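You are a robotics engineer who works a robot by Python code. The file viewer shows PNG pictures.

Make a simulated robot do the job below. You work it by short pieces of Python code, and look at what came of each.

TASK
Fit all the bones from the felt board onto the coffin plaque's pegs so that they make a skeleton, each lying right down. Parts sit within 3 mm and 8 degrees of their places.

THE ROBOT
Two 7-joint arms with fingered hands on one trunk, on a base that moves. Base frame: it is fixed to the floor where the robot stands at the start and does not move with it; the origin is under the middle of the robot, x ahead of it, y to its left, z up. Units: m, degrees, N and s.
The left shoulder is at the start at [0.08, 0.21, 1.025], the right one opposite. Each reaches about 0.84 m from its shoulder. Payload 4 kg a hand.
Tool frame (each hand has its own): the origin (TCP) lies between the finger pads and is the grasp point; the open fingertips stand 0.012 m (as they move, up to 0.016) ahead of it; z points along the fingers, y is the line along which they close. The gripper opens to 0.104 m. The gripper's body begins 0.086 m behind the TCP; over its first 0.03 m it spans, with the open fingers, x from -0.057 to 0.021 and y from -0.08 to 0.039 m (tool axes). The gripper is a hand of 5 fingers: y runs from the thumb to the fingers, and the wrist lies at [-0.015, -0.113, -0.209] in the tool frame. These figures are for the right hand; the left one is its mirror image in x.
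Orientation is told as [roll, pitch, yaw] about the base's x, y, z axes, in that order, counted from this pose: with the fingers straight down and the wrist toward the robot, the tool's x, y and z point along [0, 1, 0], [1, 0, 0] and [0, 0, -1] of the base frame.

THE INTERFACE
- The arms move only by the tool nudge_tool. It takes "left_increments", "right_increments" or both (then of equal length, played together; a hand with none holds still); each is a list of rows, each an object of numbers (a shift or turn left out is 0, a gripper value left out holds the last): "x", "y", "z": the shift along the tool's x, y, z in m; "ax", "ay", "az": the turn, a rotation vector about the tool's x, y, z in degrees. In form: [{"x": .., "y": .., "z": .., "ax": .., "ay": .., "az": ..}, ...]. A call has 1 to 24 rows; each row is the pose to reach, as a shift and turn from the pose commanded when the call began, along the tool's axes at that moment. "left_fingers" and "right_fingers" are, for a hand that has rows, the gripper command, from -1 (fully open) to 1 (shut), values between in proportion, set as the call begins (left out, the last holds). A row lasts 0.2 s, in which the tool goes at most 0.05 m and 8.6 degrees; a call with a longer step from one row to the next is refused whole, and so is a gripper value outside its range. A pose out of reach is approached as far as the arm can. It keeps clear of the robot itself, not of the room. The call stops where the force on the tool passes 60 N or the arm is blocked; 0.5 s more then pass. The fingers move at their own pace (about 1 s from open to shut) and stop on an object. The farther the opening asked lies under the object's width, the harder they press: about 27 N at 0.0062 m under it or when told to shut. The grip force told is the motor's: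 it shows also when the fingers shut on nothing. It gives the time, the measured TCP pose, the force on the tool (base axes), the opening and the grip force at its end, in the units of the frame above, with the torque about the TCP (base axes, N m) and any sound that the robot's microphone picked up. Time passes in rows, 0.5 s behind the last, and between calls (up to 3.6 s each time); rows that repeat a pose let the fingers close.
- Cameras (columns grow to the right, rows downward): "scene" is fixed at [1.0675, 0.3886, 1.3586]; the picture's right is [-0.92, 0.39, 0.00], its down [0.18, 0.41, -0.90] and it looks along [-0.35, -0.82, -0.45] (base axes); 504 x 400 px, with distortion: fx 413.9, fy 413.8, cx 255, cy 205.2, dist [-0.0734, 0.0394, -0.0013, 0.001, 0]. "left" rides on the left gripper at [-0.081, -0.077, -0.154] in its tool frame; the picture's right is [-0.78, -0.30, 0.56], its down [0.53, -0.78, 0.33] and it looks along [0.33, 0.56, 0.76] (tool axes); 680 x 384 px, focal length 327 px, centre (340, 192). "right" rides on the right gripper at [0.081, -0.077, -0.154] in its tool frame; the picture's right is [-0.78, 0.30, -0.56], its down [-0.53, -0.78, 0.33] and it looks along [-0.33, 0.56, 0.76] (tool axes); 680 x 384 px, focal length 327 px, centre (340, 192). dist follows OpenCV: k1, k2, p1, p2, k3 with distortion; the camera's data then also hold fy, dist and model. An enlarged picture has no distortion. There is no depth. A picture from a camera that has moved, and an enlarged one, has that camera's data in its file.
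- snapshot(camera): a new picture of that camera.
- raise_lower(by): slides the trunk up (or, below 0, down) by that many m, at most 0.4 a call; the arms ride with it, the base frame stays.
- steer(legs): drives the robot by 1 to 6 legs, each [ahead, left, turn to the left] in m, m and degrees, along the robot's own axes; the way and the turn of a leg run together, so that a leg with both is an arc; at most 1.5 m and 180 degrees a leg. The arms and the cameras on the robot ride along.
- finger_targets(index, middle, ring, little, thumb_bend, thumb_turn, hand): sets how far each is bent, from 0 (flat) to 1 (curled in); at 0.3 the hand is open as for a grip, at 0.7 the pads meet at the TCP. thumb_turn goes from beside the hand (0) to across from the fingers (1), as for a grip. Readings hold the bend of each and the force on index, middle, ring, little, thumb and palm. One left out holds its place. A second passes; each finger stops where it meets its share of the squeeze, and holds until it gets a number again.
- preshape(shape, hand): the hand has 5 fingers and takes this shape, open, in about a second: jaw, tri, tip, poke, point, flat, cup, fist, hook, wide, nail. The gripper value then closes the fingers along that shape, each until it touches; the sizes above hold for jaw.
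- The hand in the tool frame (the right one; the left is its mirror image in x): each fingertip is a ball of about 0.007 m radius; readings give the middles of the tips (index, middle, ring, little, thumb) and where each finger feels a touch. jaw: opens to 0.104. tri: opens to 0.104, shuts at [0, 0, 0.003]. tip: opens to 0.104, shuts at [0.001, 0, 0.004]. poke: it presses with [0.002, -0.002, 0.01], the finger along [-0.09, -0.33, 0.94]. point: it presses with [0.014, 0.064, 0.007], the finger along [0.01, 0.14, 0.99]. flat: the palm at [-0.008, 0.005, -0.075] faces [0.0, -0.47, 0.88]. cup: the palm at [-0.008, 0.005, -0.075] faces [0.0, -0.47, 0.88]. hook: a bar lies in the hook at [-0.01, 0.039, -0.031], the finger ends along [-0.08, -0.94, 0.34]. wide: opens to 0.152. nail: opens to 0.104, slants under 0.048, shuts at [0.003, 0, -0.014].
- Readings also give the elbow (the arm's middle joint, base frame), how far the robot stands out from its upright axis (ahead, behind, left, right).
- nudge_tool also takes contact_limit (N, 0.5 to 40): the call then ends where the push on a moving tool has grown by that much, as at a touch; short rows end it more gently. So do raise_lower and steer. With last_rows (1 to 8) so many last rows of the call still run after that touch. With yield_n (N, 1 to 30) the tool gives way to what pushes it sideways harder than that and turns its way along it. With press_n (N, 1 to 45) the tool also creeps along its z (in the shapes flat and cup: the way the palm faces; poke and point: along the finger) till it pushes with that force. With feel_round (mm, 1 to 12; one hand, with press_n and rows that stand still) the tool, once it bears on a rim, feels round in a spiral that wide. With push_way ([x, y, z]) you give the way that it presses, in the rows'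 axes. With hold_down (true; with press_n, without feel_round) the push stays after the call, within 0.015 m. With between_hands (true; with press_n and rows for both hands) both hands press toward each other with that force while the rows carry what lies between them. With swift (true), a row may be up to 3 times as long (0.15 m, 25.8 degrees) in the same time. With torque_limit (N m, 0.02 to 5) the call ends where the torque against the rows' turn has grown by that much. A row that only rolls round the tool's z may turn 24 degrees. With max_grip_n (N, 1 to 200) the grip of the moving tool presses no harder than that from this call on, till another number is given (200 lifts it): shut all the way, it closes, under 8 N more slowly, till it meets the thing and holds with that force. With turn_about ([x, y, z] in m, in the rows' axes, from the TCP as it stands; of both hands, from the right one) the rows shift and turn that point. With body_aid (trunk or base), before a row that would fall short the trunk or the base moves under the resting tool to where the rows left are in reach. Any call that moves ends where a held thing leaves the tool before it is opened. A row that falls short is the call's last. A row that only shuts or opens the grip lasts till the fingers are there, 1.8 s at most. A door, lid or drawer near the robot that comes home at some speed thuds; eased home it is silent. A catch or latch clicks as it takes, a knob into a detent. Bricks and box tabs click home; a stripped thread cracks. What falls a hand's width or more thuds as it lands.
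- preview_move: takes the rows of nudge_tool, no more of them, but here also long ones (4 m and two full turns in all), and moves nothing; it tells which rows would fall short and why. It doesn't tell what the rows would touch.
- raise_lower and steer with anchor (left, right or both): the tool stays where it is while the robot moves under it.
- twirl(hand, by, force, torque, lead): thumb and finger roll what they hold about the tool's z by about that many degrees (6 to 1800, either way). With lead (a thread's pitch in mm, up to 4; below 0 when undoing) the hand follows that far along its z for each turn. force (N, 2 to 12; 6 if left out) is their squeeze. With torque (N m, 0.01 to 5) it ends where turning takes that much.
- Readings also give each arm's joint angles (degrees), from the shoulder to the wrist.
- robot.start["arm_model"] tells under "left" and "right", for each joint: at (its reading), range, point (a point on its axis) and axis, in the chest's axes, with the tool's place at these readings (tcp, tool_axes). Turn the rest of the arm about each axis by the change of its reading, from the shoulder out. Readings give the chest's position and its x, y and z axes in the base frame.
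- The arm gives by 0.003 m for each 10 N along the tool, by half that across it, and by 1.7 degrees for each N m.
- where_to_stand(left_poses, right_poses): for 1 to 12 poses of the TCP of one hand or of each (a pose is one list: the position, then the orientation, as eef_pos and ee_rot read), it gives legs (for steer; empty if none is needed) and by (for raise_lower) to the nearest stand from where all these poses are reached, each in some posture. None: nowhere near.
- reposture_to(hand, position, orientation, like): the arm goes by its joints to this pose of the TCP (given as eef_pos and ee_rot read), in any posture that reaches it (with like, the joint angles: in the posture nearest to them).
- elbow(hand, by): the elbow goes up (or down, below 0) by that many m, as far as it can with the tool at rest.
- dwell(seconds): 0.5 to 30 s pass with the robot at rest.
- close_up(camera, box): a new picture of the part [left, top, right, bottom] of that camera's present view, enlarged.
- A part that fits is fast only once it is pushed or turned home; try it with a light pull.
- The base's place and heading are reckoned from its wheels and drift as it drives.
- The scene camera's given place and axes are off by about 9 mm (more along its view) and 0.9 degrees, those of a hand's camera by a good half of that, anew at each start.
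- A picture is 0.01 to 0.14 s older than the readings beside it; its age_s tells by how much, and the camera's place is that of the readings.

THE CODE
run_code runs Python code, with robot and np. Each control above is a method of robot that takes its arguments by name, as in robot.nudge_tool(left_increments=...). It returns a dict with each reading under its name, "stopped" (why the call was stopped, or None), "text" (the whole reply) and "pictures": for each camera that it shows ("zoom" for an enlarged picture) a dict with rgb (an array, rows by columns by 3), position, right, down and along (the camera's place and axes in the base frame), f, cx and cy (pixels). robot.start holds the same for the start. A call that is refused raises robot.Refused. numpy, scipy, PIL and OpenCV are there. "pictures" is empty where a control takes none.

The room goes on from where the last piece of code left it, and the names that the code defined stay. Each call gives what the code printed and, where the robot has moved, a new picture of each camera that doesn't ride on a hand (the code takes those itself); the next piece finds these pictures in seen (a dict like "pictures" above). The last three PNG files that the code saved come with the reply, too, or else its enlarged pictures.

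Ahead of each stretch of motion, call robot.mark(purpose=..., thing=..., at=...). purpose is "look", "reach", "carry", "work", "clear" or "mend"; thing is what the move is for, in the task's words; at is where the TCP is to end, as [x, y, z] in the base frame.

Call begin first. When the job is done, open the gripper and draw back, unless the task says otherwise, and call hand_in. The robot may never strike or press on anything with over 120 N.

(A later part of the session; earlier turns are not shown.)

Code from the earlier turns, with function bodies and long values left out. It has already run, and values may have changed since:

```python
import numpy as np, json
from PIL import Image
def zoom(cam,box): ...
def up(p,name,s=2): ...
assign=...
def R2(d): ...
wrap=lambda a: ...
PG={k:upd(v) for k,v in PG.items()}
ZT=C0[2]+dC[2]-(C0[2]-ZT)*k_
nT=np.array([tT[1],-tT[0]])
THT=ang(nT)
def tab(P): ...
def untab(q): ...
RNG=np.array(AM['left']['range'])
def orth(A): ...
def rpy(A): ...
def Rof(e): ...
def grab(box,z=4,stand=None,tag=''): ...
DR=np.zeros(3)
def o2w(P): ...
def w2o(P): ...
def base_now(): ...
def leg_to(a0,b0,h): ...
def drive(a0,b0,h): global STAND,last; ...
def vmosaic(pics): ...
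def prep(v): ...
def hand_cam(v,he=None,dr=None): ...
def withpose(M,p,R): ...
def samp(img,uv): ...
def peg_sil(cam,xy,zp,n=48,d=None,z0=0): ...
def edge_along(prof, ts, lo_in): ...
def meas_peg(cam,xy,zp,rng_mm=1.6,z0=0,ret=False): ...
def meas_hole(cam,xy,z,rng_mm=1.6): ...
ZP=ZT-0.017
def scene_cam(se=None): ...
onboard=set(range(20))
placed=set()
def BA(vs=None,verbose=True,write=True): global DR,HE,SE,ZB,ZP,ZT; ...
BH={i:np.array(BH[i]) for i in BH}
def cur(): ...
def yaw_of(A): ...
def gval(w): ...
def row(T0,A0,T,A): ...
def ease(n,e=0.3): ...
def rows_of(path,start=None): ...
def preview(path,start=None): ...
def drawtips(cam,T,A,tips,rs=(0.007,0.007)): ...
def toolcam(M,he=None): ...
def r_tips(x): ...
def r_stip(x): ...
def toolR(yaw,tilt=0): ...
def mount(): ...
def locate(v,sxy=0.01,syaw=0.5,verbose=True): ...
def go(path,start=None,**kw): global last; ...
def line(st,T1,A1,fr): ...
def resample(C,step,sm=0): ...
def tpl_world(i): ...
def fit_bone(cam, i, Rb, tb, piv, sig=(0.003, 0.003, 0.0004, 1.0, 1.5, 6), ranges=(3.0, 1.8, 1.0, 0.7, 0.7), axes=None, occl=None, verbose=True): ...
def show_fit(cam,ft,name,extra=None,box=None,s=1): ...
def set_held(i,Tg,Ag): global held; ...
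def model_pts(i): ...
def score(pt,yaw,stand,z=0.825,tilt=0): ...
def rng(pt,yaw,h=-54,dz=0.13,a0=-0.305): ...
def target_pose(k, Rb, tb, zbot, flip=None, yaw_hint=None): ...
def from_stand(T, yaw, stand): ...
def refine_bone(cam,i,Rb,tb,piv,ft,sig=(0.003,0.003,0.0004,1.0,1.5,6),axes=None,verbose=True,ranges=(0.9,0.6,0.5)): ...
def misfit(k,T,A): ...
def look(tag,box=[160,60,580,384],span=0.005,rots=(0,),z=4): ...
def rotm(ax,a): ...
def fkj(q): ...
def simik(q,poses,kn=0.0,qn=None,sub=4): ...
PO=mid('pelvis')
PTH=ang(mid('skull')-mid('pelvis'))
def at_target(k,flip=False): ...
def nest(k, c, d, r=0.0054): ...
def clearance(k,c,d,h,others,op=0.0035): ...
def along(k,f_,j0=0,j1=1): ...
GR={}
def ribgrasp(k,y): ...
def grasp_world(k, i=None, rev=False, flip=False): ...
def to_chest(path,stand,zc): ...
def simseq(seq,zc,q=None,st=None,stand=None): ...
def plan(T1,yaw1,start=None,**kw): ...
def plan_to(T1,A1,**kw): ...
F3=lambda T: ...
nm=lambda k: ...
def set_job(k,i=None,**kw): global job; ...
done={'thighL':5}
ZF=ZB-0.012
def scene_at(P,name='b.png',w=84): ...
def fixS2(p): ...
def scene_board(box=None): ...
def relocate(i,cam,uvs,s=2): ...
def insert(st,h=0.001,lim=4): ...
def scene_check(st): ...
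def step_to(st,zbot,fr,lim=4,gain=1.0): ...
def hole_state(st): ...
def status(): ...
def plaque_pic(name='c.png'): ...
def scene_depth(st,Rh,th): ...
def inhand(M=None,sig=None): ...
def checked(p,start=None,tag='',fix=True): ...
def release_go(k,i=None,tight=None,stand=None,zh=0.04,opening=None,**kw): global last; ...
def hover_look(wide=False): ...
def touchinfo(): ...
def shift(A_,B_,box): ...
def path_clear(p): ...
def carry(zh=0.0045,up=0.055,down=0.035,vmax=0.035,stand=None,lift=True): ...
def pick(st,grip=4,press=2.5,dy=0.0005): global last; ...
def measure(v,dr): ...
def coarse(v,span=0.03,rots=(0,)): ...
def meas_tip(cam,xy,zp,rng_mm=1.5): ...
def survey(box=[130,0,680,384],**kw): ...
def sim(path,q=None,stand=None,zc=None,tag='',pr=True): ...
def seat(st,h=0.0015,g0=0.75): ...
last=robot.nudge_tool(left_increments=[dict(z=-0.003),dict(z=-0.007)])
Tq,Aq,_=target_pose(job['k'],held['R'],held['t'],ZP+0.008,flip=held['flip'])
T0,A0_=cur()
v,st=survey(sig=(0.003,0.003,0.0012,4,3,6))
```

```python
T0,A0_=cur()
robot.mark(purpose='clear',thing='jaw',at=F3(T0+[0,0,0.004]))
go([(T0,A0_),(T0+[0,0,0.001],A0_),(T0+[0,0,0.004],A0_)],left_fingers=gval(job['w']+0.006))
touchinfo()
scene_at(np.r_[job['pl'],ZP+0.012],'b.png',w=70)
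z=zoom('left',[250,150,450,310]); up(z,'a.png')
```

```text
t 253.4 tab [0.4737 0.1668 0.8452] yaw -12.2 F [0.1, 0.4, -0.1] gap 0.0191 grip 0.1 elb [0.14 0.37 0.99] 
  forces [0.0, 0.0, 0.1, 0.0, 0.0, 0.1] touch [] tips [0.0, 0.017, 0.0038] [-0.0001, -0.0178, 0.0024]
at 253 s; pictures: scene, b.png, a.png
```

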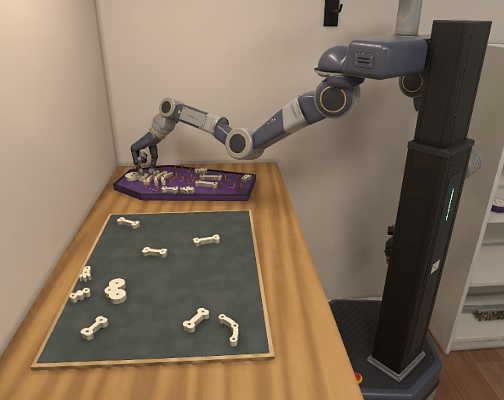

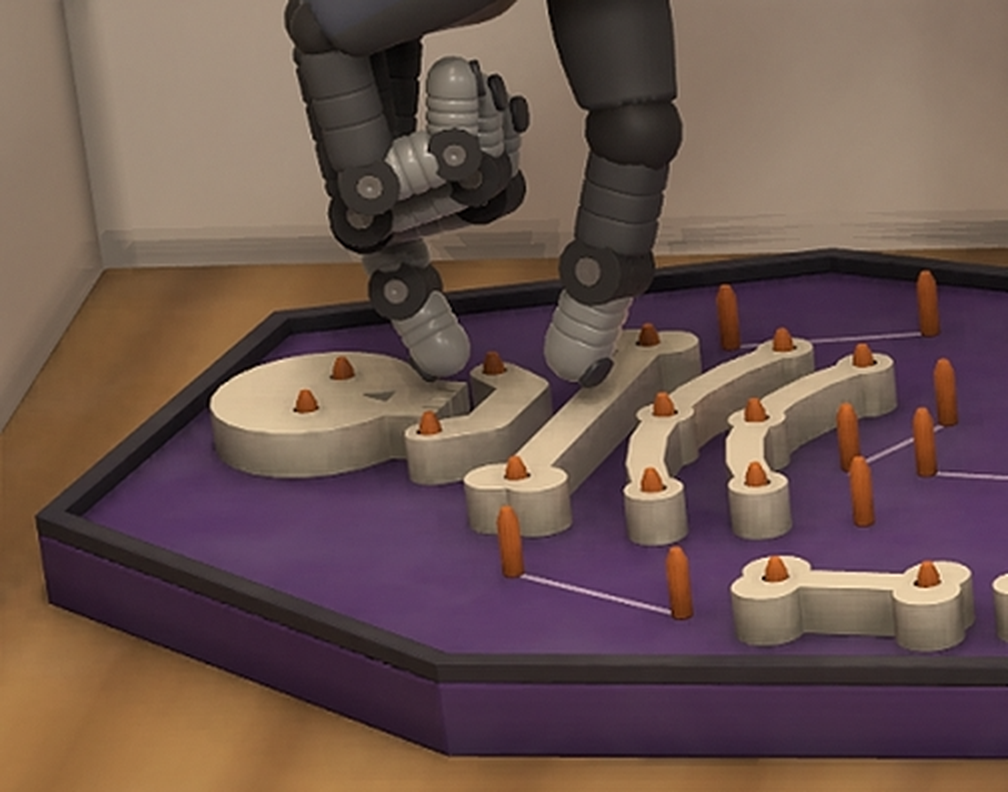

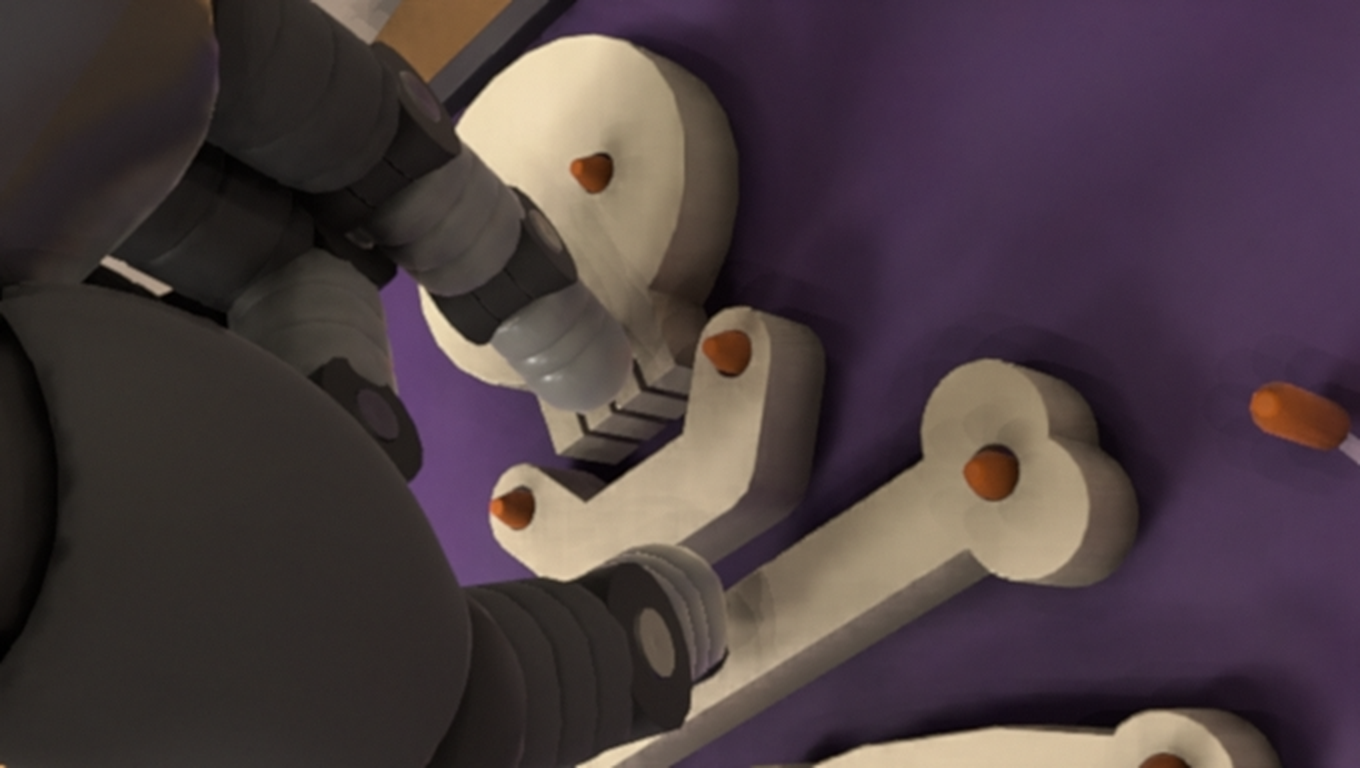

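```python
print(assign, onboard, base_now())
for k,kw in [('uarmR',dict(flip=True)),('uarmR',{}),('uarmL',dict(rev=True)),('uarmL',dict(rev=True,flip=True)),('uarmL',{}),('uarmL',dict(flip=True))]:
    for i in (3,13):
        pk,py,pl,ly,w=grasp_world(k,i,**kw); print(k,i,kw,np.round(tab(pk),3),round(wrap(py-THT)),np.round(tab(pl),3),round(wrap(ly-THT)),round(w*1000,1))
```

```text
{'collar': 0, 'handL': 1, 'farmL': 2, 'uarmL': 3, 'rib3': 4, 'thighL': 5, 'rib1': 6, 'handR': 7, 'thighR': 8, 'shinL': 9, 'footR': 10, 'shinR': 11, 'jaw': 12, 'uarmR': 13, 'skull': 14, 'rib2': 15, 'pelvis': 16, 'footL': 17, 'farmR': 18, 'spine': 19} {3, 4, 9, 11, 13, 16, 17, 18, 19} [ -0.30382811   0.4128293  -52.91877225]
uarmR 3 {'flip': True} [0.258 0.602] -76 [0.406 0.105] -83 10.9
uarmR 13 {'flip': True} [0.477 0.491] 60 [0.406 0.105] -83 10.9
uarmR 3 {} [0.258 0.602] 104 [0.406 0.105] -83 10.9
uarmR 13 {} [0.478 0.491] -120 [0.406 0.105] -83 10.9
uarmL 3 {'rev': True} [0.258 0.602] -76 [0.442 0.265] 57 11.0
uarmL 13 {'rev': True} [0.477 0.491] 60 [0.442 0.265] 57 11.0
uarmL 3 {'rev': True, 'flip': True} [0.258 0.602] 104 [0.442 0.265] 57 11.0
uarmL 13 {'rev': True, 'flip': True} [0.478 0.491] -120 [0.442 0.265] 57 11.0
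uarmL 3 {} [0.258 0.602] 104 [0.442 0.265] -123 11.0
uarmL 13 {} [0.477 0.491] -120 [0.442 0.265] -123 11.0
uarmL 3 {'flip': True} [0.258 0.602] -76 [0.442 0.265] -123 11.0
uarmL 13 {'flip': True} [0.478 0.491] 60 [0.442 0.265] -123 11.0
at 253 s; pictures: none, as the robot has not moved
```

```python
print([ (i,round(np.linalg.norm(BH[i][0]-BH[i][1])*1000,2)) for i in (3,13,9,11,18)], [(k,round(np.linalg.norm(PG[k][0]-PG[k][1])*1000,2)) for k in ('uarmL','uarmR','shinL','shinR','farmR')])
zc=1.155
print('A'); simseq([('uarmR',dict(i=13,flip=True)),('uarmL',dict(i=3,rev=True,flip=True)),('footL',{})],zc)
print('B'); simseq([('uarmL',dict(i=13,rev=True)),('uarmR',dict(i=3,flip=True)),('footL',{})],zc)
for k,kw in [('uarmL',dict(i=13,rev=True))]:
    pk,py,pl,ly,w=grasp_world(k,**kw)
    for nm_,T_,y_ in (('pick',np.r_[pk,ZF+0.0125],py),('place',np.r_[pl,ZP+0.014],ly)):
        A_=toolR(y_)
        for n2,p_ in (('cam',[-0.081,-0.077,-0.154]),('wrist',[0.015,-0.113,-0.209])):
            w_=A_@p_+T_; print(nm_,n2,np.round(np.r_[tab(w_),w_[2]],3))
```

```text
[(3, np.float64(50.01)), (13, np.float64(50.09)), (9, np.float64(42.03)), (11, np.float64(41.98)), (18, np.float64(35.07))] [('uarmL', np.float64(50.15)), ('uarmR', np.float64(49.96)), ('shinL', np.float64(41.96)), ('shinR', np.float64(41.95)), ('farmR', np.float64(35.03))]
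A
uarmR pick 60    n14 err 0/0 elbclr 0.134 elb b 0.36 minmarg 18 j6 q [48, 49, -11, 54, -28, -90, 69]
   place -83     n21 err 0/0 elbclr 0.123 elb b 0.38 minmarg 20 j6 q [30, 64, -17, 30, 46, -70, -56]
uarmL pick 104   n27 err 0/0 elbclr 0.069 elb b 0.38 minmarg 0 j6 q [29, 27, 33, 94, -57, -111, 74]
   place 57      n15 err 0/0 elbclr 0.072 elb b 0.30 minmarg 0 j6 q [12, 61, 24, 36, -59, -90, 83]
footL pick 6     n18 err 0/0 elbclr 0.149 elb b 0.30 minmarg 21 j6 q [71, 65, 36, 29, -12, -57, -35]
   place 5       n18 err 0/0 elbclr 0.064 elb b 0.41 minmarg 6 j6 q [-17, 1, 13, 123, -34, -102, 48]
B
uarmL pick 60    n14 err 0/0 elbclr 0.134 elb b 0.36 minmarg 18 j6 q [48, 49, -11, 54, -28, -90, 69]
   place 57      n11 err 0/0 elbclr 0.136 elb b 0.36 minmarg 9 j6 q [23, 60, -12, 36, -28, -97, 90]
uarmR pick -76   n20 err 12/0 elbclr 0.071 elb b 0.36 minmarg 0 j1 q [107, 35, -27, 81, 57, -114, -84]
   place -83     n18 err 6/0 elbclr 0.093 elb b 0.41 minmarg 0 j6 q [35, 66, -37, 30, 63, -66, -53]
footL pick 6     n19 err 0/0 elbclr 0.160 elb b 0.41 minmarg 19 j1 q [87, 64, -27, 29, 35, -54, -18]
   place 5       n18 err 0/0 elbclr 0.056 elb b 0.49 minmarg 0 j6 q [48, 2, -53, 123, -33, -103, 50]
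pick cam [0.507 0.381 0.974]
pick wrist [0.405 0.397 1.029]
place cam [0.467 0.153 0.985]
place wrist [0.366 0.174 1.039]
at 253 s; pictures: none, as the robot has not moved
```

```python
print(RNG)
assign['uarmL'],assign['uarmR']=13,3
def next_go(k,i=None,stand=None,zh=0.04,opening=None,**kw):
    pj=job; placed.add(pj['k']); done[pj['k']]=pj['i']; T0,A0_=cur()
    set_job(k,i,**kw); op=opening or job['w']+0.014
    T1,y1=np.r_[job['pk'],ZF+zh],job['py']
    if stand: T1,y1=from_stand(np.r_[job['pk'],ZF+0.065],y1,stand)
    s1=(np.r_[T0[:2],max(T0[2]+0.008,ZT+0.016)],A0_)
    p=checked([s1]+plan(T1,y1,up=0.04,down=0.045 if not stand else 0.01,start=s1))
    robot.mark(purpose='reach',thing=nm(k),at=F3(np.r_[job['pk'],ZF+0.012])); go(p,left_fingers=gval(op))
    if last['stopped']: raise RuntimeError('stopped')
print(nm('uarmL'), clearance('uarmL',*GR['uarmL'],0.0015,placed|{'jaw'}))
next_go('uarmL',rev=True)
v,st=hover_look(); plaque_pic()
```

```text
[[-107.  107.]
 [ -66.  124.]
 [-147.  147.]
 [   2.  147.]
 [-164.  164.]
 [-115.  115.]
 [-172.  172.]]
upper arm bone (np.float64(3.6), 'bone rib1')
job uarmL 13 pick [0.477 0.491] 60 place [0.442 0.265] 57 w 11.0
                 n14 err 0/0 elbclr 0.140 elb b 0.36 minmarg 18 j6 q [48, 51, -10, 57, -28, -94, 67]
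aim fix mm [ 0.4 -0.9 -0.4]
t 256.8 tab [0.4782 0.4901 0.8466] yaw 59.9 F [-0.6, -0.9, -0.3] gap 0.0236 grip 0.1 elb [0.13 0.46 0.95] 
refit 13 n 198 good 177 [82 53 29 13] rms 0.094 d mm [-1.83  0.05 -0.02] deg [-0.04 -0.02 -0.21] off [-0.14 -0.07]
to go (tool mm) [ 2.9 -1.  24.5]
at 257 s; pictures: scene, d.png, c.png
```

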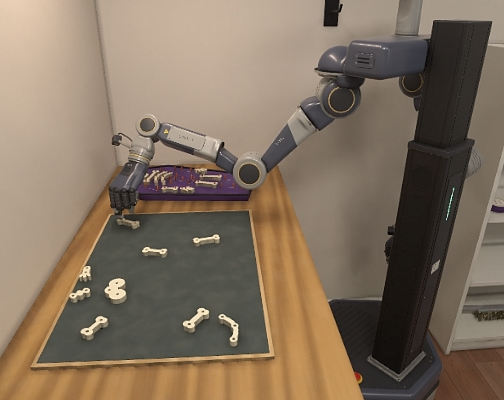

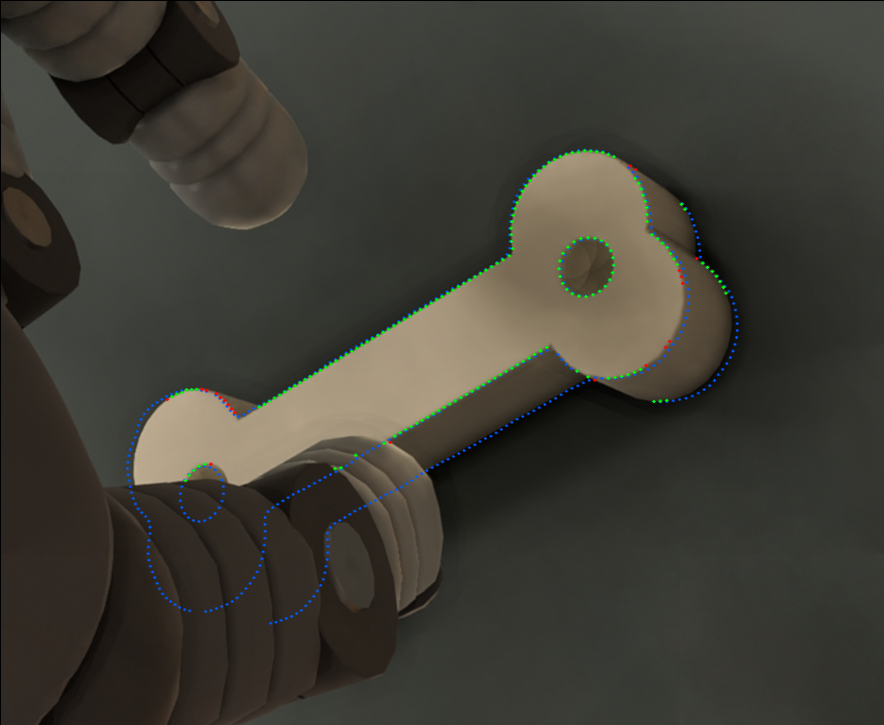

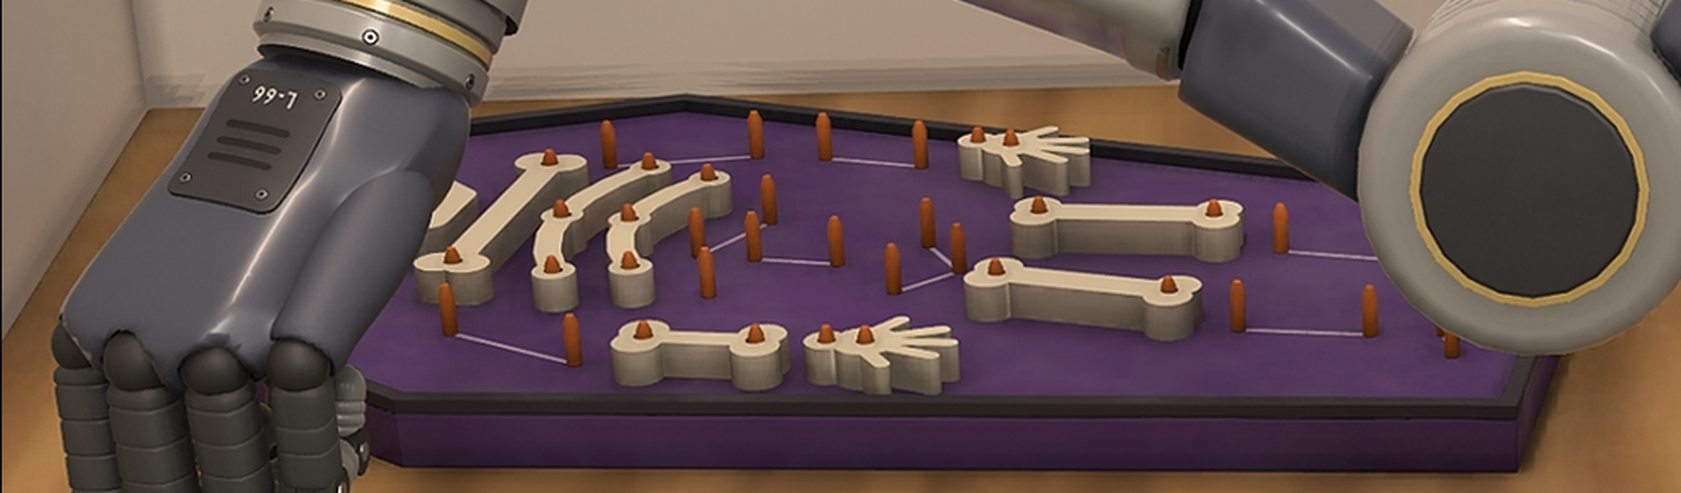

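```python
job['box']=[270,175,430,310]
tc,f=pick(st); carry(); v,st=survey(); scene_check(st)
```

```text
t 257.8 tab [0.4763 0.4909 0.8251] yaw 59.8 F [0.4, 0.2, -0.1] gap 0.0236 grip 0.0 elb [0.12 0.46 0.94] 
t 258.8 tab [0.4761 0.4897 0.8228] yaw 59.8 F [-0.5, -1.0, -0.8] gap 0.0236 grip 0.1 elb [0.12 0.46 0.94] 
  forces [0.0, 0.1, 0.0, 0.1, 0.0, 0.0] touch [] tips [0.0007, 0.0191, 0.0038] [-0.0001, -0.0202, 0.0029]
t 260.5 tab [0.4761 0.4902 0.8224] yaw 59.8 F [-0.2, 0.4, 2.9] gap 0.0028 grip 4.0 elb [0.12 0.46 0.94] 
  forces [5.4, 0.0, 0.0, 0.1, 5.4, 0.0] touch ['left_touch: [[-0.0009, 0.006, 0.0051], -, -, -, [-0.0005, -0.0049, 0.0027]]'] tips [-0.0018, 0.0109, 0.0048] [0.0, -0.0111, 0.0028]
refit 13 n 182 good 168 [67 65 24 12] rms 0.092 d mm [-0.66  0.04  0.05] deg [ 0.85 -0.9   1.34] off [-0.1 -0.1]
clear over pegs 27.0
                 n14 err 0/0 elbclr 0.134 elb b 0.35 minmarg 11 j6 q [23, 62, -11, 37, -28, -100, 88]
aim fix mm [ 0.1 -1.3  1.9]
t 263.7 tab [0.4425 0.263  0.8538] yaw 57.8 F [0.4, 0.1, -0.2] gap 0.0042 grip 4.0 elb [0.13 0.35 1.  ] 
locate n 11 rms 0.82 dz mm 0.86 tilt [-0.1   0.08] vs reading mm [0.9 0.6 0.9] -0.19
refit 13 n 189 good 180 [72 50 24 34] rms 0.096 d mm [-1.27 -0.52  0.1 ] deg [-0.09 -0.99  0.66] off [-0.19 -0.05]
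scene depth mm 1.09 q 2.04
refit 13 n 190 good 181 [71 51 24 35] rms 0.098 d mm [-1.36 -0.56  0.05] deg [-0.1  -0.67  0.45] off [-0.14 -0.06]
hole-peg mm (a,b) [[1.23, -1.61], [1.17, -1.75]] above tips [5.6 4.9]
at 264 s; pictures: scene, d.png, a.png, b.png
```

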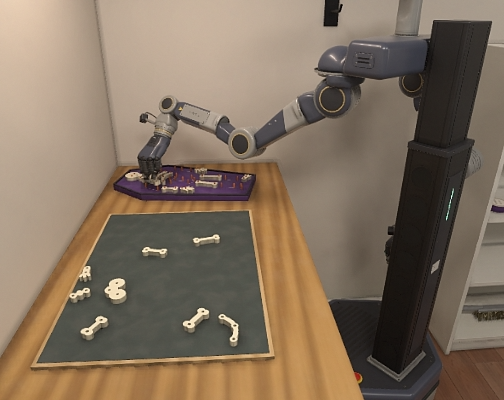

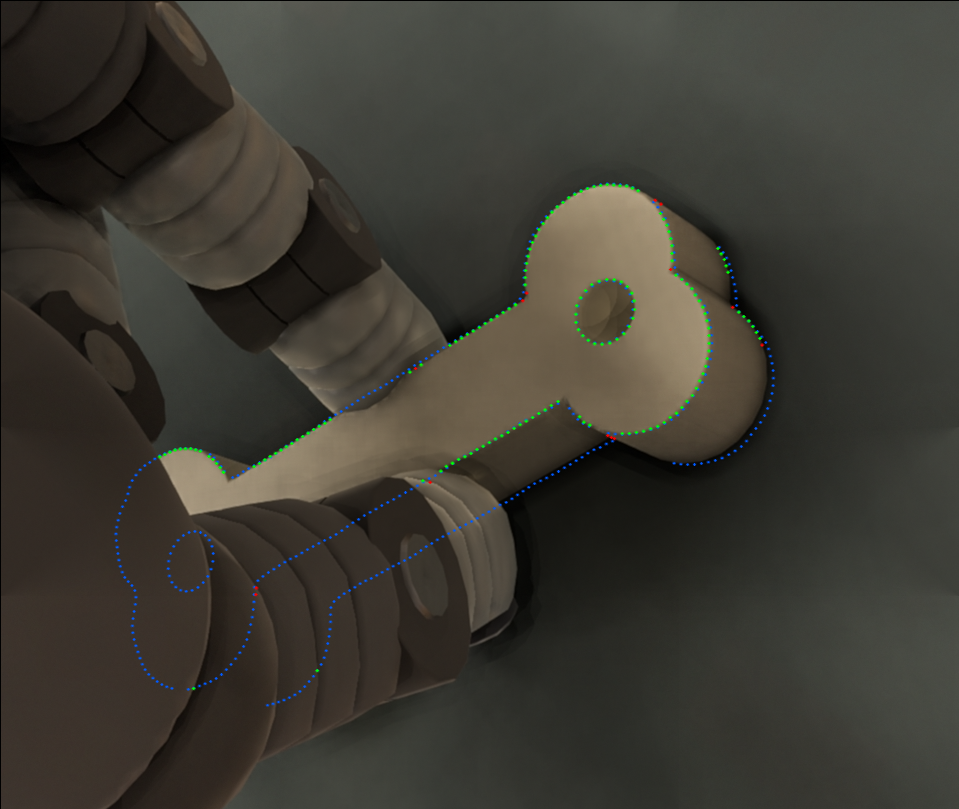

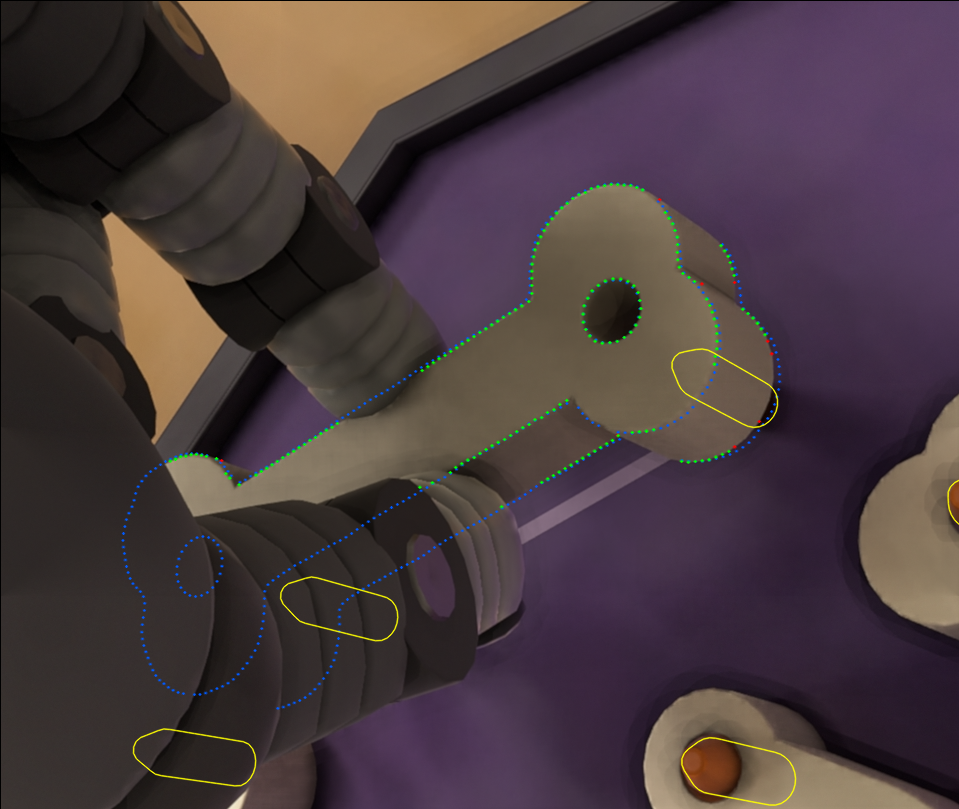

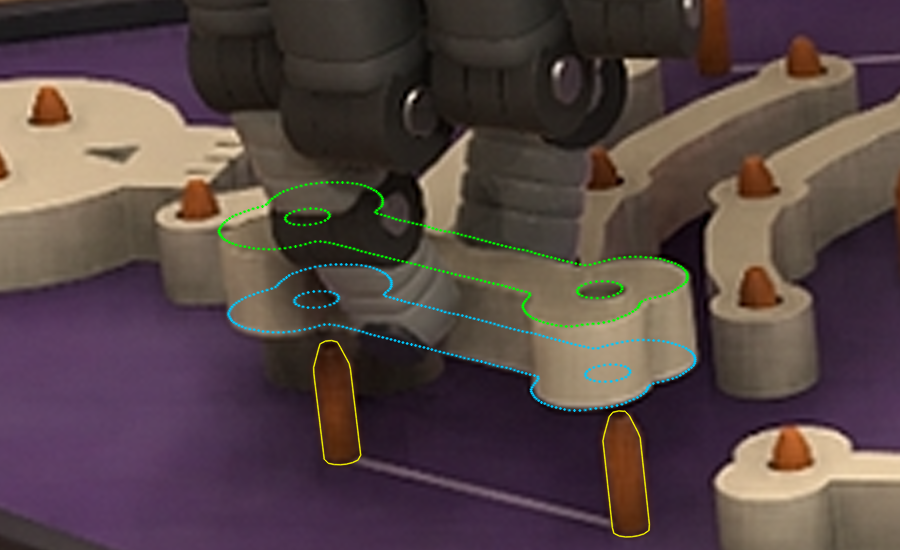

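```python
v,st=seat(st,h=0.002); scene_check(st)
```

```text
t 264.7 tab [0.4413 0.267  0.8499] yaw 57.7 F [0.0, -0.2, 0.3] gap 0.0042 grip 4.1 elb [0.13 0.35 0.99] 
locate n 10 rms 0.78 dz mm -0.14 tilt [-0.02 -0.02] vs reading mm [ 0.9 -0.2  1.5] -0.08
refit 13 n 184 good 175 [72 52 24 27] rms 0.094 d mm [-1.37 -0.57  0.05] deg [ 0.04 -0.66  0.43] off [-0.13 -0.06]
scene depth mm 0.29 q 2.54
hole-peg mm (a,b) [[0.2, 1.62], [0.11, 1.45]] above tips [1.9 1.9]
err mm [0.14 1.49 0.13] deg [-0.35  0.03 -0.2 ]
t 265.7 tab [0.4418 0.2654 0.8479] yaw 57.2 F [0.1, -0.3, -0.3] gap 0.0042 grip 4.2 elb [0.13 0.35 0.99] 
locate n 11 rms 0.76 dz mm 0.97 tilt [-0.08  0.07] vs reading mm [0.2 0.1 1. ] -0.09
refit 13 n 195 good 185 [78 61 24 22] rms 0.099 d mm [-1.32 -0.61 -0.  ] deg [ 0.37 -0.41  0.28] off [-0.11 -0.07]
scene depth mm 0.41 q 2.63
refit 13 n 202 good 187 [79 61 24 23] rms 0.101 d mm [-1.36 -0.6  -0.01] deg [ 0.19 -0.35  0.24] off [-0.11 -0.07]
hole-peg mm (a,b) [[-0.31, 0.21], [-0.24, 0.28]] above tips [-0.8 -0.7]
err mm [-0.13  0.12 -0.79] deg [ 0.33 -0.16  0.3 ]
t 267.0 tab [0.4413 0.2648 0.8331] yaw 57.3 F [0.2, 0.4, 1.7] gap 0.0039 grip 3.6 elb [0.13 0.35 0.99] 
locate n 8 rms 0.68 dz mm 1.91 tilt [ 0.02 -0.02] vs reading mm [ 0.3 -0.1  1. ] -0.2
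refit 13 n 166 good 158 [78 55 21  4] rms 0.098 d mm [-1.34 -0.29 -0.11] deg [ 0.57 -0.97  0.29] off [-0.07 -0.18]
scene depth mm 0.36 q 2.49
refit 13 n 163 good 157 [78 54 21  4] rms 0.102 d mm [-1.34 -0.29 -0.11] deg [ 0.5  -0.84  0.23] off [-0.07 -0.18]
hole-peg mm (a,b) [[-0.46, -0.08], [-0.4, -0.01]] above tips [-15.7 -15.7]
err mm [-0.52 -0.43 -0.6 ] deg [-0.08  0.45  0.11]
at 267 s; pictures: scene, a.png, b.png
```

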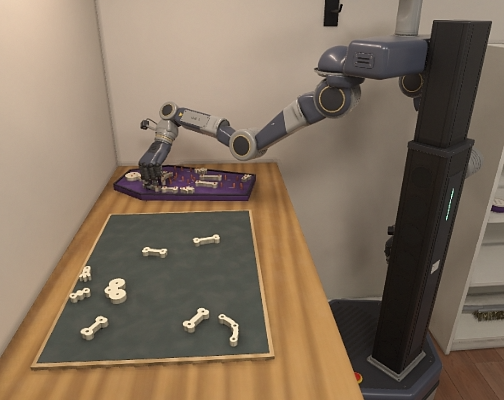

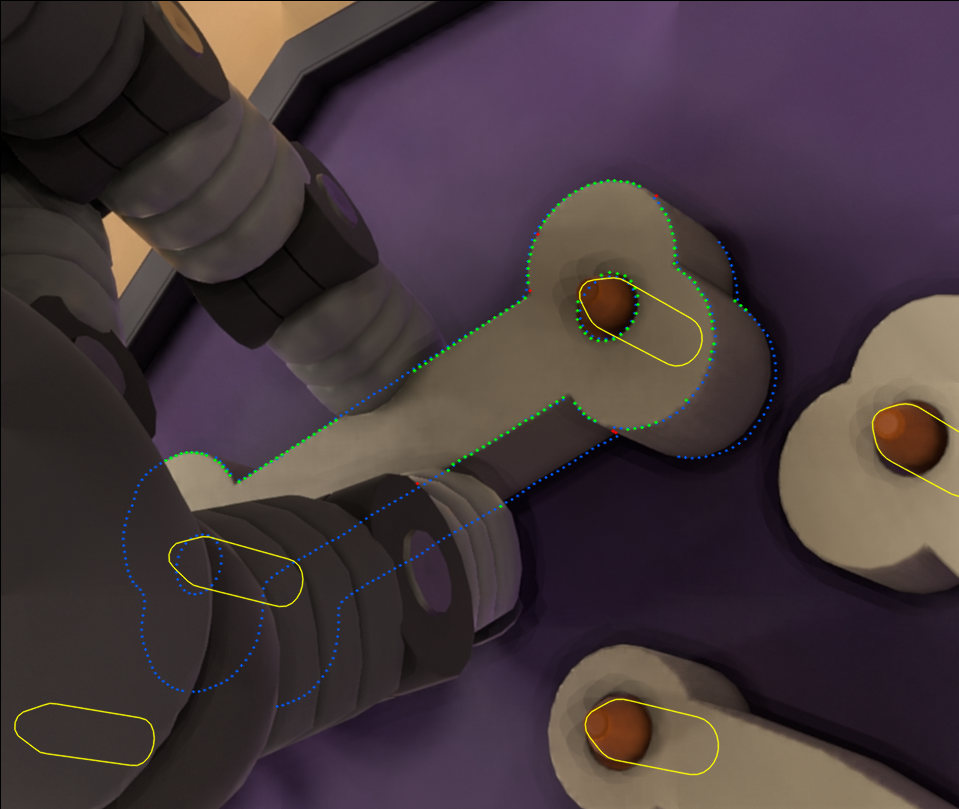

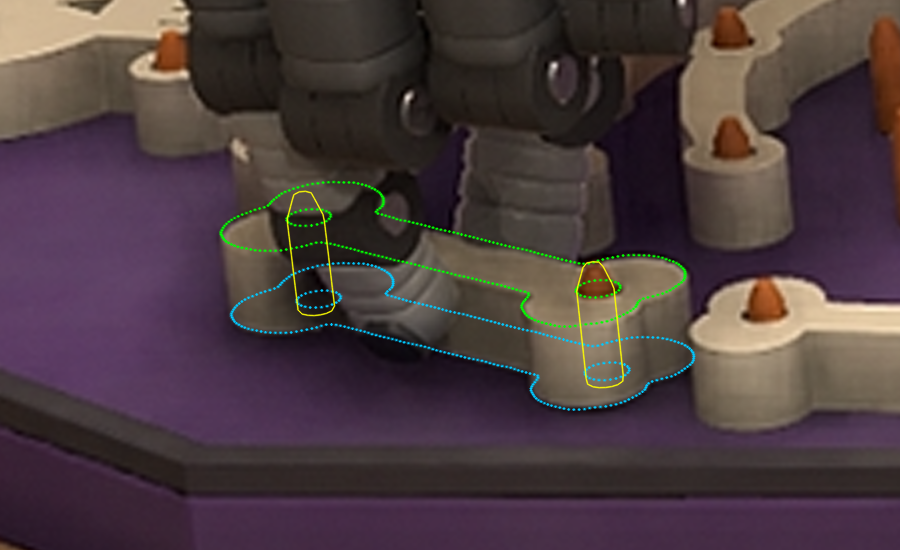

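```python
ALL=set(PG)
for k in ['uarmR','footL','shinR','shinL','farmR','spine','pelvis','rib3']:
    pk,py,pl,ly,w=grasp_world(k)
    print(k,np.round(tab(pl),3),'now',[clearance(k,*GR[k],h,placed|{'uarmL'}) for h in (0.002,0.005)],'all',[clearance(k,*GR[k],h,ALL) for h in (0.002,0.005,0.009)])
def seq2(seq,zc,q=None,st=None,stand=None):
    # items: (k,kw,pick stand b0,place stand b0)
    st=st or cur(); q=last['left_joint angles'] if q is None else q; stand=np.array(base_now() if stand is None else stand,float)
    if abs(zc-last['chest position'][2])>0.005: q=sim([st],q,stand,zc,pr=False); q=sim([st],q,stand,zc,pr=False)
    for k,kw,s1,s2 in seq:
        pk,py,pl,ly,w=grasp_world(k,**kw)
        for T,y,s,tag in ((np.r_[pk,ZF+0.0125],py,s1,f'{k} pick'),(np.r_[pl,ZP+0.014],ly,s2,'   place')):
            if s is not None:
                s=np.array((-0.305,s,-54) if np.isscalar(s) else s,float)
                qq=R2(stand[2]-s[2])@(tab(T)-s[:2])+stand[:2]; p=plan(np.r_[untab(qq),T[2]+0.05],y+stand[2]-s[2],up=0.06,down=0.01,start=st); q=sim(p,q,stand,zc,f'{tag} pre')
                stand=s; p=[(T+[0,0,d_],toolR(y)) for d_ in (0.04,0.02,0.0)]
            else: p=plan(T,y,up=0.08,down=0.08,start=st)
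            q=sim(p,q,stand,zc,f'{tag} {wrap(y-THT):.0f} @{stand[1]:.2f}'); st=p[-1]
    return q,st
for zc in (1.155,1.21):
    print('zc',zc); seq2([('footL',{},0.56,None),('shinR',{},None,None),('pelvis',{},None,None)],zc)
```

```text
uarmR [0.406 0.105] now [(np.float64(6.4), 'bone rib1'), (np.float64(7.7), 'bone rib1')] all [(np.float64(6.4), 'bone rib1'), (np.float64(7.7), 'bone rib1'), (np.float64(9.4), 'bone rib1')]
footL [0.151 0.286] now [(np.float64(4.5), 'peg shinL'), (np.float64(5.3), 'peg shinL')] all [(np.float64(-3.8), 'bone shinL'), (np.float64(-2.2), 'bone shinL'), (np.float64(0.4), 'bone shinL')]
shinR [0.181 0.208] now [(np.float64(27.0), 'bone thighR'), (np.float64(27.1), 'bone thighR')] all [(np.float64(27.0), 'bone thighR'), (np.float64(27.1), 'bone thighR'), (np.float64(27.5), 'bone thighR')]
shinL [0.196 0.27 ] now [(np.float64(27.6), 'bone thighL'), (np.float64(27.7), 'bone thighL')] all [(np.float64(26.3), 'bone shinR'), (np.float64(27.3), 'bone shinR'), (np.float64(28.1), 'bone thighL')]
farmR [0.341 0.111] now [(np.float64(26.7), 'bone handR'), (np.float64(26.7), 'bone handR')] all [(np.float64(23.7), 'bone uarmR'), (np.float64(23.8), 'bone uarmR'), (np.float64(24.3), 'bone uarmR')]
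spine [0.367 0.198] now [(np.float64(4.5), 'peg rib3'), (np.float64(6.2), 'peg rib3')] all [(np.float64(2.6), 'bone rib3'), (np.float64(4.4), 'bone rib3'), (np.float64(6.9), 'bone rib3')]
pelvis [0.322 0.208] now [(np.float64(12.0), 'bone handR'), (np.float64(13.6), 'bone handR')] all [(np.float64(12.0), 'bone handR'), (np.float64(13.6), 'bone handR'), (np.float64(15.9), 'bone handR')]
rib3 [0.391 0.211] now [(np.float64(-4.2), 'bone rib2'), (np.float64(-2.0), 'bone rib2')] all [(np.float64(-5.0), 'bone spine'), (np.float64(-4.3), 'bone spine'), (np.float64(-1.0), 'bone spine')]
zc 1.155
footL pick pre   n12 err 0/0 elbclr 0.133 elb b 0.35 minmarg 14 j6 q [68, 54, -4, 55, 6, -71, -4]
footL pick 6 @0.56 n3 err 0/0 elbclr 0.138 elb b 0.68 minmarg 39 j1 q [68, 50, -4, 51, 6, -64, -5]
   place 5 @0.56 n18 err 0/0 elbclr 0.068 elb b 0.52 minmarg 0 j6 q [-1, 25, -20, 96, -31, -109, 66]
shinR pick -103 @0.56 n18 err 0/0 elbclr 0.058 elb b 0.53 minmarg 0 j6 q [76, 57, -17, 42, 52, -109, -104]
   place -106 @0.56 n18 err 0/0 elbclr 0.113 elb b 0.55 minmarg 0 j6 q [31, 42, -35, 74, 51, -82, -44]
pelvis pick 104 @0.56 n30 err 0/0 elbclr 0.070 elb b 0.55 minmarg 7 j6 q [61, 60, -4, 35, -34, -99, 94]
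   place -103 @0.56 n30 err 0/0 elbclr 0.092 elb b 0.52 minmarg 9 j6 q [28, 61, -26, 38, 56, -77, -64]
zc 1.21
footL pick pre   n12 err 0/0 elbclr 0.171 elb b 0.35 minmarg 21 j6 q [68, 50, -5, 51, 7, -63, -5]
footL pick 6 @0.56 n3 err 0/0 elbclr 0.184 elb b 0.68 minmarg 39 j1 q [68, 48, -5, 45, 7, -55, -5]
   place 5 @0.56 n18 err 0/0 elbclr 0.111 elb b 0.56 minmarg 7 j6 q [10, 22, -34, 91, -26, -102, 74]
shinR pick -103 @0.56 n18 err 0/0 elbclr 0.109 elb b 0.56 minmarg 5 j6 q [74, 55, -15, 34, 48, -103, -111]
   place -106 @0.56 n18 err 0/0 elbclr 0.147 elb b 0.55 minmarg 2 j6 q [25, 36, -24, 69, 45, -79, -53]
pelvis pick 104 @0.56 n30 err 0/0 elbclr 0.109 elb b 0.55 minmarg 17 j6 q [58, 59, 8, 26, -45, -89, 98]
   place -103 @0.56 n30 err 0/0 elbclr 0.126 elb b 0.51 minmarg 18 j6 q [25, 58, -16, 30, 50, -73, -72]
at 267 s; pictures: none, as the robot has not moved
```

```python
for zc in (1.2,):
    print('zc',zc); q_,st_=seq2([('footL',{},0.57,None),('shinR',{},None,None),('pelvis',dict(rev=True),None,None),
        ('uarmR',dict(flip=True),None,0.42),('farmR',dict(flip=True),0.64,0.42),('rib3',{},0.94,0.54),('spine',dict(flip=True),0.74,0.5),('shinL',dict(),0.86,0.74)],zc)
print(grasp_world('shinL')[1]-THT,grasp_world('shinL',flip=True)[1]-THT)
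```

```text
zc 1.2
footL pick pre   n12 err 0/0 elbclr 0.164 elb b 0.35 minmarg 19 j6 q [67, 50, -5, 53, 6, -65, -3]
footL pick 6 @0.57 n3 err 0/0 elbclr 0.174 elb b 0.68 minmarg 40 j1 q [67, 48, -5, 47, 6, -57, -4]
   place 5 @0.57 n18 err 0/0 elbclr 0.105 elb b 0.56 minmarg 5 j6 q [8, 24, -33, 90, -26, -103, 75]
shinR pick -103 @0.57 n18 err 0/0 elbclr 0.099 elb b 0.56 minmarg 5 j6 q [73, 54, -16, 37, 48, -104, -108]
   place -106 @0.57 n18 err 0/0 elbclr 0.142 elb b 0.55 minmarg 2 j6 q [23, 38, -24, 68, 45, -79, -51]
pelvis pick -76 @0.57 n20 err 16/16 elbclr 0.133 elb b 0.55 minmarg 2 j4 q [83, 72, -8, 4, 44, -87, -111]
   place 77 @0.57 n23 err 75/75 elbclr 0.120 elb b 0.41 minmarg 2 j4 q [-1, 69, -5, 14, -23, -108, 130]
uarmR pick -76 @0.57 n22 err 71/0 elbclr 0.099 elb b 0.41 minmarg 4 j6 q [73, 17, -5, 93, 41, -105, -77]
   place pre     n13 err 0/0 elbclr 0.100 elb b 0.53 minmarg 6 j6 q [30, 64, -14, 30, 43, -71, -56]
   place -83 @0.42 n3 err 0/0 elbclr 0.236 elb b 0.38 minmarg 21 j4 q [29, 63, -13, 23, 45, -64, -62]
farmR pick pre   n18 err 0/0 elbclr 0.162 elb b 0.38 minmarg 21 j1 q [86, 57, 0, 40, 34, -79, -64]
farmR pick -31 @0.64 n3 err 0/0 elbclr 0.205 elb b 0.83 minmarg 21 j1 q [86, 56, 0, 33, 35, -73, -68]
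   place pre     n18 err 0/0 elbclr 0.157 elb b 0.61 minmarg 21 j6 q [31, 61, -17, 37, 51, -85, -73]
   place -107 @0.42 n3 err 0/0 elbclr 0.219 elb b 0.39 minmarg 28 j4 q [30, 59, -17, 30, 52, -79, -78]
rib3 pick pre    n11 err 0/0 elbclr 0.152 elb b 0.39 minmarg 0 j6 q [89, 43, -58, 86, 77, -115, -93]
rib3 pick -136 @0.94 n3 err 0/0 elbclr 0.150 elb b 1.12 minmarg 1 j6 q [90, 39, -62, 82, 72, -110, -100]
   place pre     n21 err 0/0 elbclr 0.142 elb b 0.86 minmarg 3 j6 q [19, 64, -43, 39, 1, -83, 74]
   place 13 @0.54 n3 err 0/0 elbclr 0.233 elb b 0.46 minmarg 31 j4 q [17, 61, -43, 33, 0, -76, 77]
spine pick pre   n15 err 0/0 elbclr 0.183 elb b 0.46 minmarg 21 j4 q [72, 68, -33, 23, 65, -70, -67]
spine pick -54 @0.74 n3 err 0/0 elbclr 0.260 elb b 0.88 minmarg 10 j4 q [69, 68, -31, 12, 67, -64, -75]
   place pre     n14 err 0/0 elbclr 0.226 elb b 0.74 minmarg 13 j4 q [37, 66, -39, 32, 71, -77, -70]
   place -102 @0.50 n3 err 0/0 elbclr 0.246 elb b 0.49 minmarg 22 j4 q [35, 64, -39, 24, 72, -72, -76]
shinL pick pre   n13 err 0/0 elbclr 0.107 elb b 0.49 minmarg 7 j1 q [100, 13, -38, 111, 33, -91, -33]
shinL pick -36 @0.86 n3 err 0/0 elbclr 0.114 elb b 0.95 minmarg 5 j1 q [102, 7, -38, 106, 30, -83, -41]
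   place pre     n17 err 0/0 elbclr 0.104 elb b 0.78 minmarg 5 j1 q [18, 62, -47, 46, 62, -64, -36]
   place -100 @0.74 n3 err 0/0 elbclr 0.222 elb b 0.66 minmarg 38 j4 q [17, 59, -47, 40, 63, -58, -41]
-36.28129933361724 143.71870066638274
at 267 s; pictures: none, as the robot has not moved
```

```python
GR['footL']=(GR['footL'][0],GR['footL'][1])
print(GR['footL'],GR['footR'],PO,PTH)
print([np.round(R2(-PTH)@(q-PO),4) for q in PG['footL']],[np.round(R2(-PTH)@(q-PO),4) for q in PG['footR']])
def let_go(tight=0.006):
    pj=job; placed.add(pj['k']); done[pj['k']]=pj['i']; T0,A0_=cur()
    s1=(np.r_[T0[:2],max(T0[2]+0.012,ZT+0.016)],A0_); ups=[(T0,A0_),(T0,A0_),(T0+[0,0,0.005],A0_),s1]
    robot.mark(purpose='clear',thing=nm(pj['k']),at=F3(s1[0])); go(ups,left_fingers=gval(pj['w']+tight))
    if last['stopped']: raise RuntimeError('stopped')
def reach(zh=0.04,opening=None,up=0.03,down=0.045):
    op=opening or job['w']+0.014
    p=checked(plan(np.r_[job['pk'],ZF+zh],job['py'],up=up,down=down)); go(p,left_fingers=gval(op))
    if last['stopped']: raise RuntimeError('stopped')
let_go(0.006)
scene_at(np.r_[job['pl'],ZP+0.012],'b.png',w=70)
```

```text
(array([-0.184195  ,  0.03738075]), np.float64(17.995268235626597)) (array([-0.18383897, -0.03655832]), np.float64(-17.87405215698557)) [ 0.7492024  -0.89859573] -31.48636138955724
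[array([-0.1808,  0.0269]), array([-0.186 ,  0.0431])] [array([-0.1808, -0.027 ]), array([-0.186 , -0.0432])]
t 269.0 tab [0.4404 0.2645 0.852 ] yaw 57.2 F [-0.3, 0.5, 0.1] gap 0.0163 grip 0.0 elb [0.13 0.35 0.99]
at 269 s; pictures: scene, b.png
```

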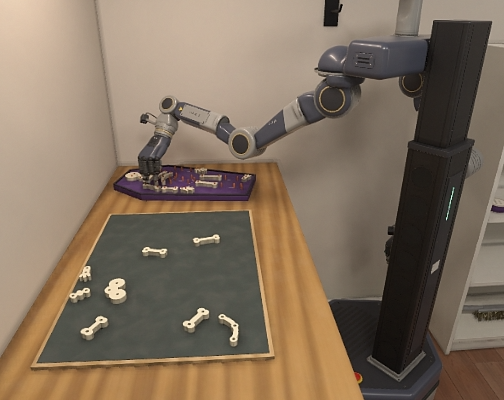

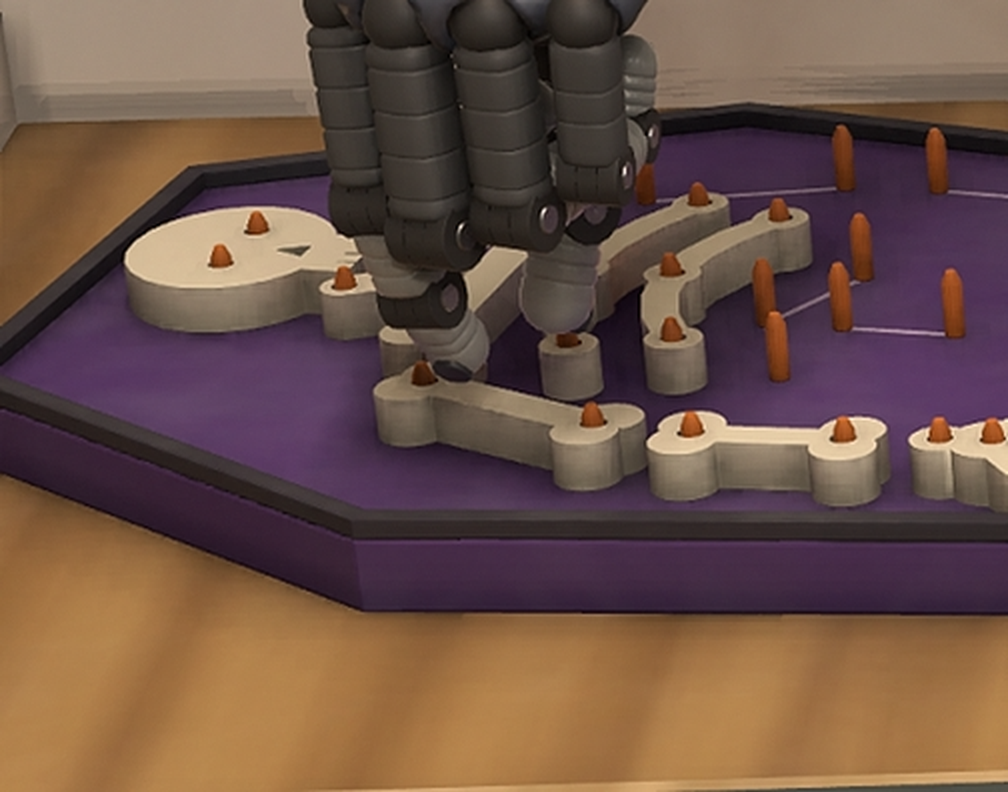

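```python
GR['footL']=(np.array([-0.18384,0.03656]),17.9)
set_job('footL')
robot.mark(purpose='reach',thing=nm('footL'),at=F3(np.r_[job['pk'],ZF+0.012]))
last=robot.raise_lower(by=0.05); status()
drive(-0.308,0.56,-54); status()
reach(zh=0.045,up=0.0,down=0.03)
v,st=look('over foot',box=[130,0,680,384],span=0.02,rots=(-1,-0.5,0,0.5,1)); print(v['dr'],DR)
z=robot.snapshot(camera='left')['pictures']['left']; Image.fromarray(z['rgb']).resize((1360,768),Image.LANCZOS).save('c.png')
```

```text
job footL 17 pick [0.527 0.726] 6 place [0.151 0.285] 5 w 14.8
t 270.2 tab [0.4406 0.2633 0.9015] yaw 57.1 F [-0.3, 0.1, -0.4] gap 0.0163 grip 0.0 elb [0.13 0.35 1.04] 
leg [-0.121  0.084 -1.081] stopped None base [ -0.309   0.559 -54.319]
t 272.1 tab [0.4342 0.3948 0.9028] yaw 56.1 F [0.1, -0.3, -0.2] gap 0.0163 grip 0.2 elb [0.13 0.49 1.04] 
                 n12 err 0/0 elbclr 0.169 elb b 0.50 minmarg 15 j6 q [69, 50, -7, 48, 8, -61, -5]
aim fix mm [0.5 0.3 0.3]
t 274.9 tab [0.5275 0.7272 0.8528] yaw 6.1 F [0.1, -1.2, -0.2] gap 0.031 grip 0.0 elb [0.12 0.67 1.  ] 
locate n 2 rms 0.3 dz mm 0.03 tilt [ 0. -0.] vs reading mm [1.5 2.7 0.7] 0.37
[-0.00645931 -0.01260315  0.34412716] [-0.00261111 -0.00420407 -0.25476084]
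at 275 s; pictures: scene, c.png
```

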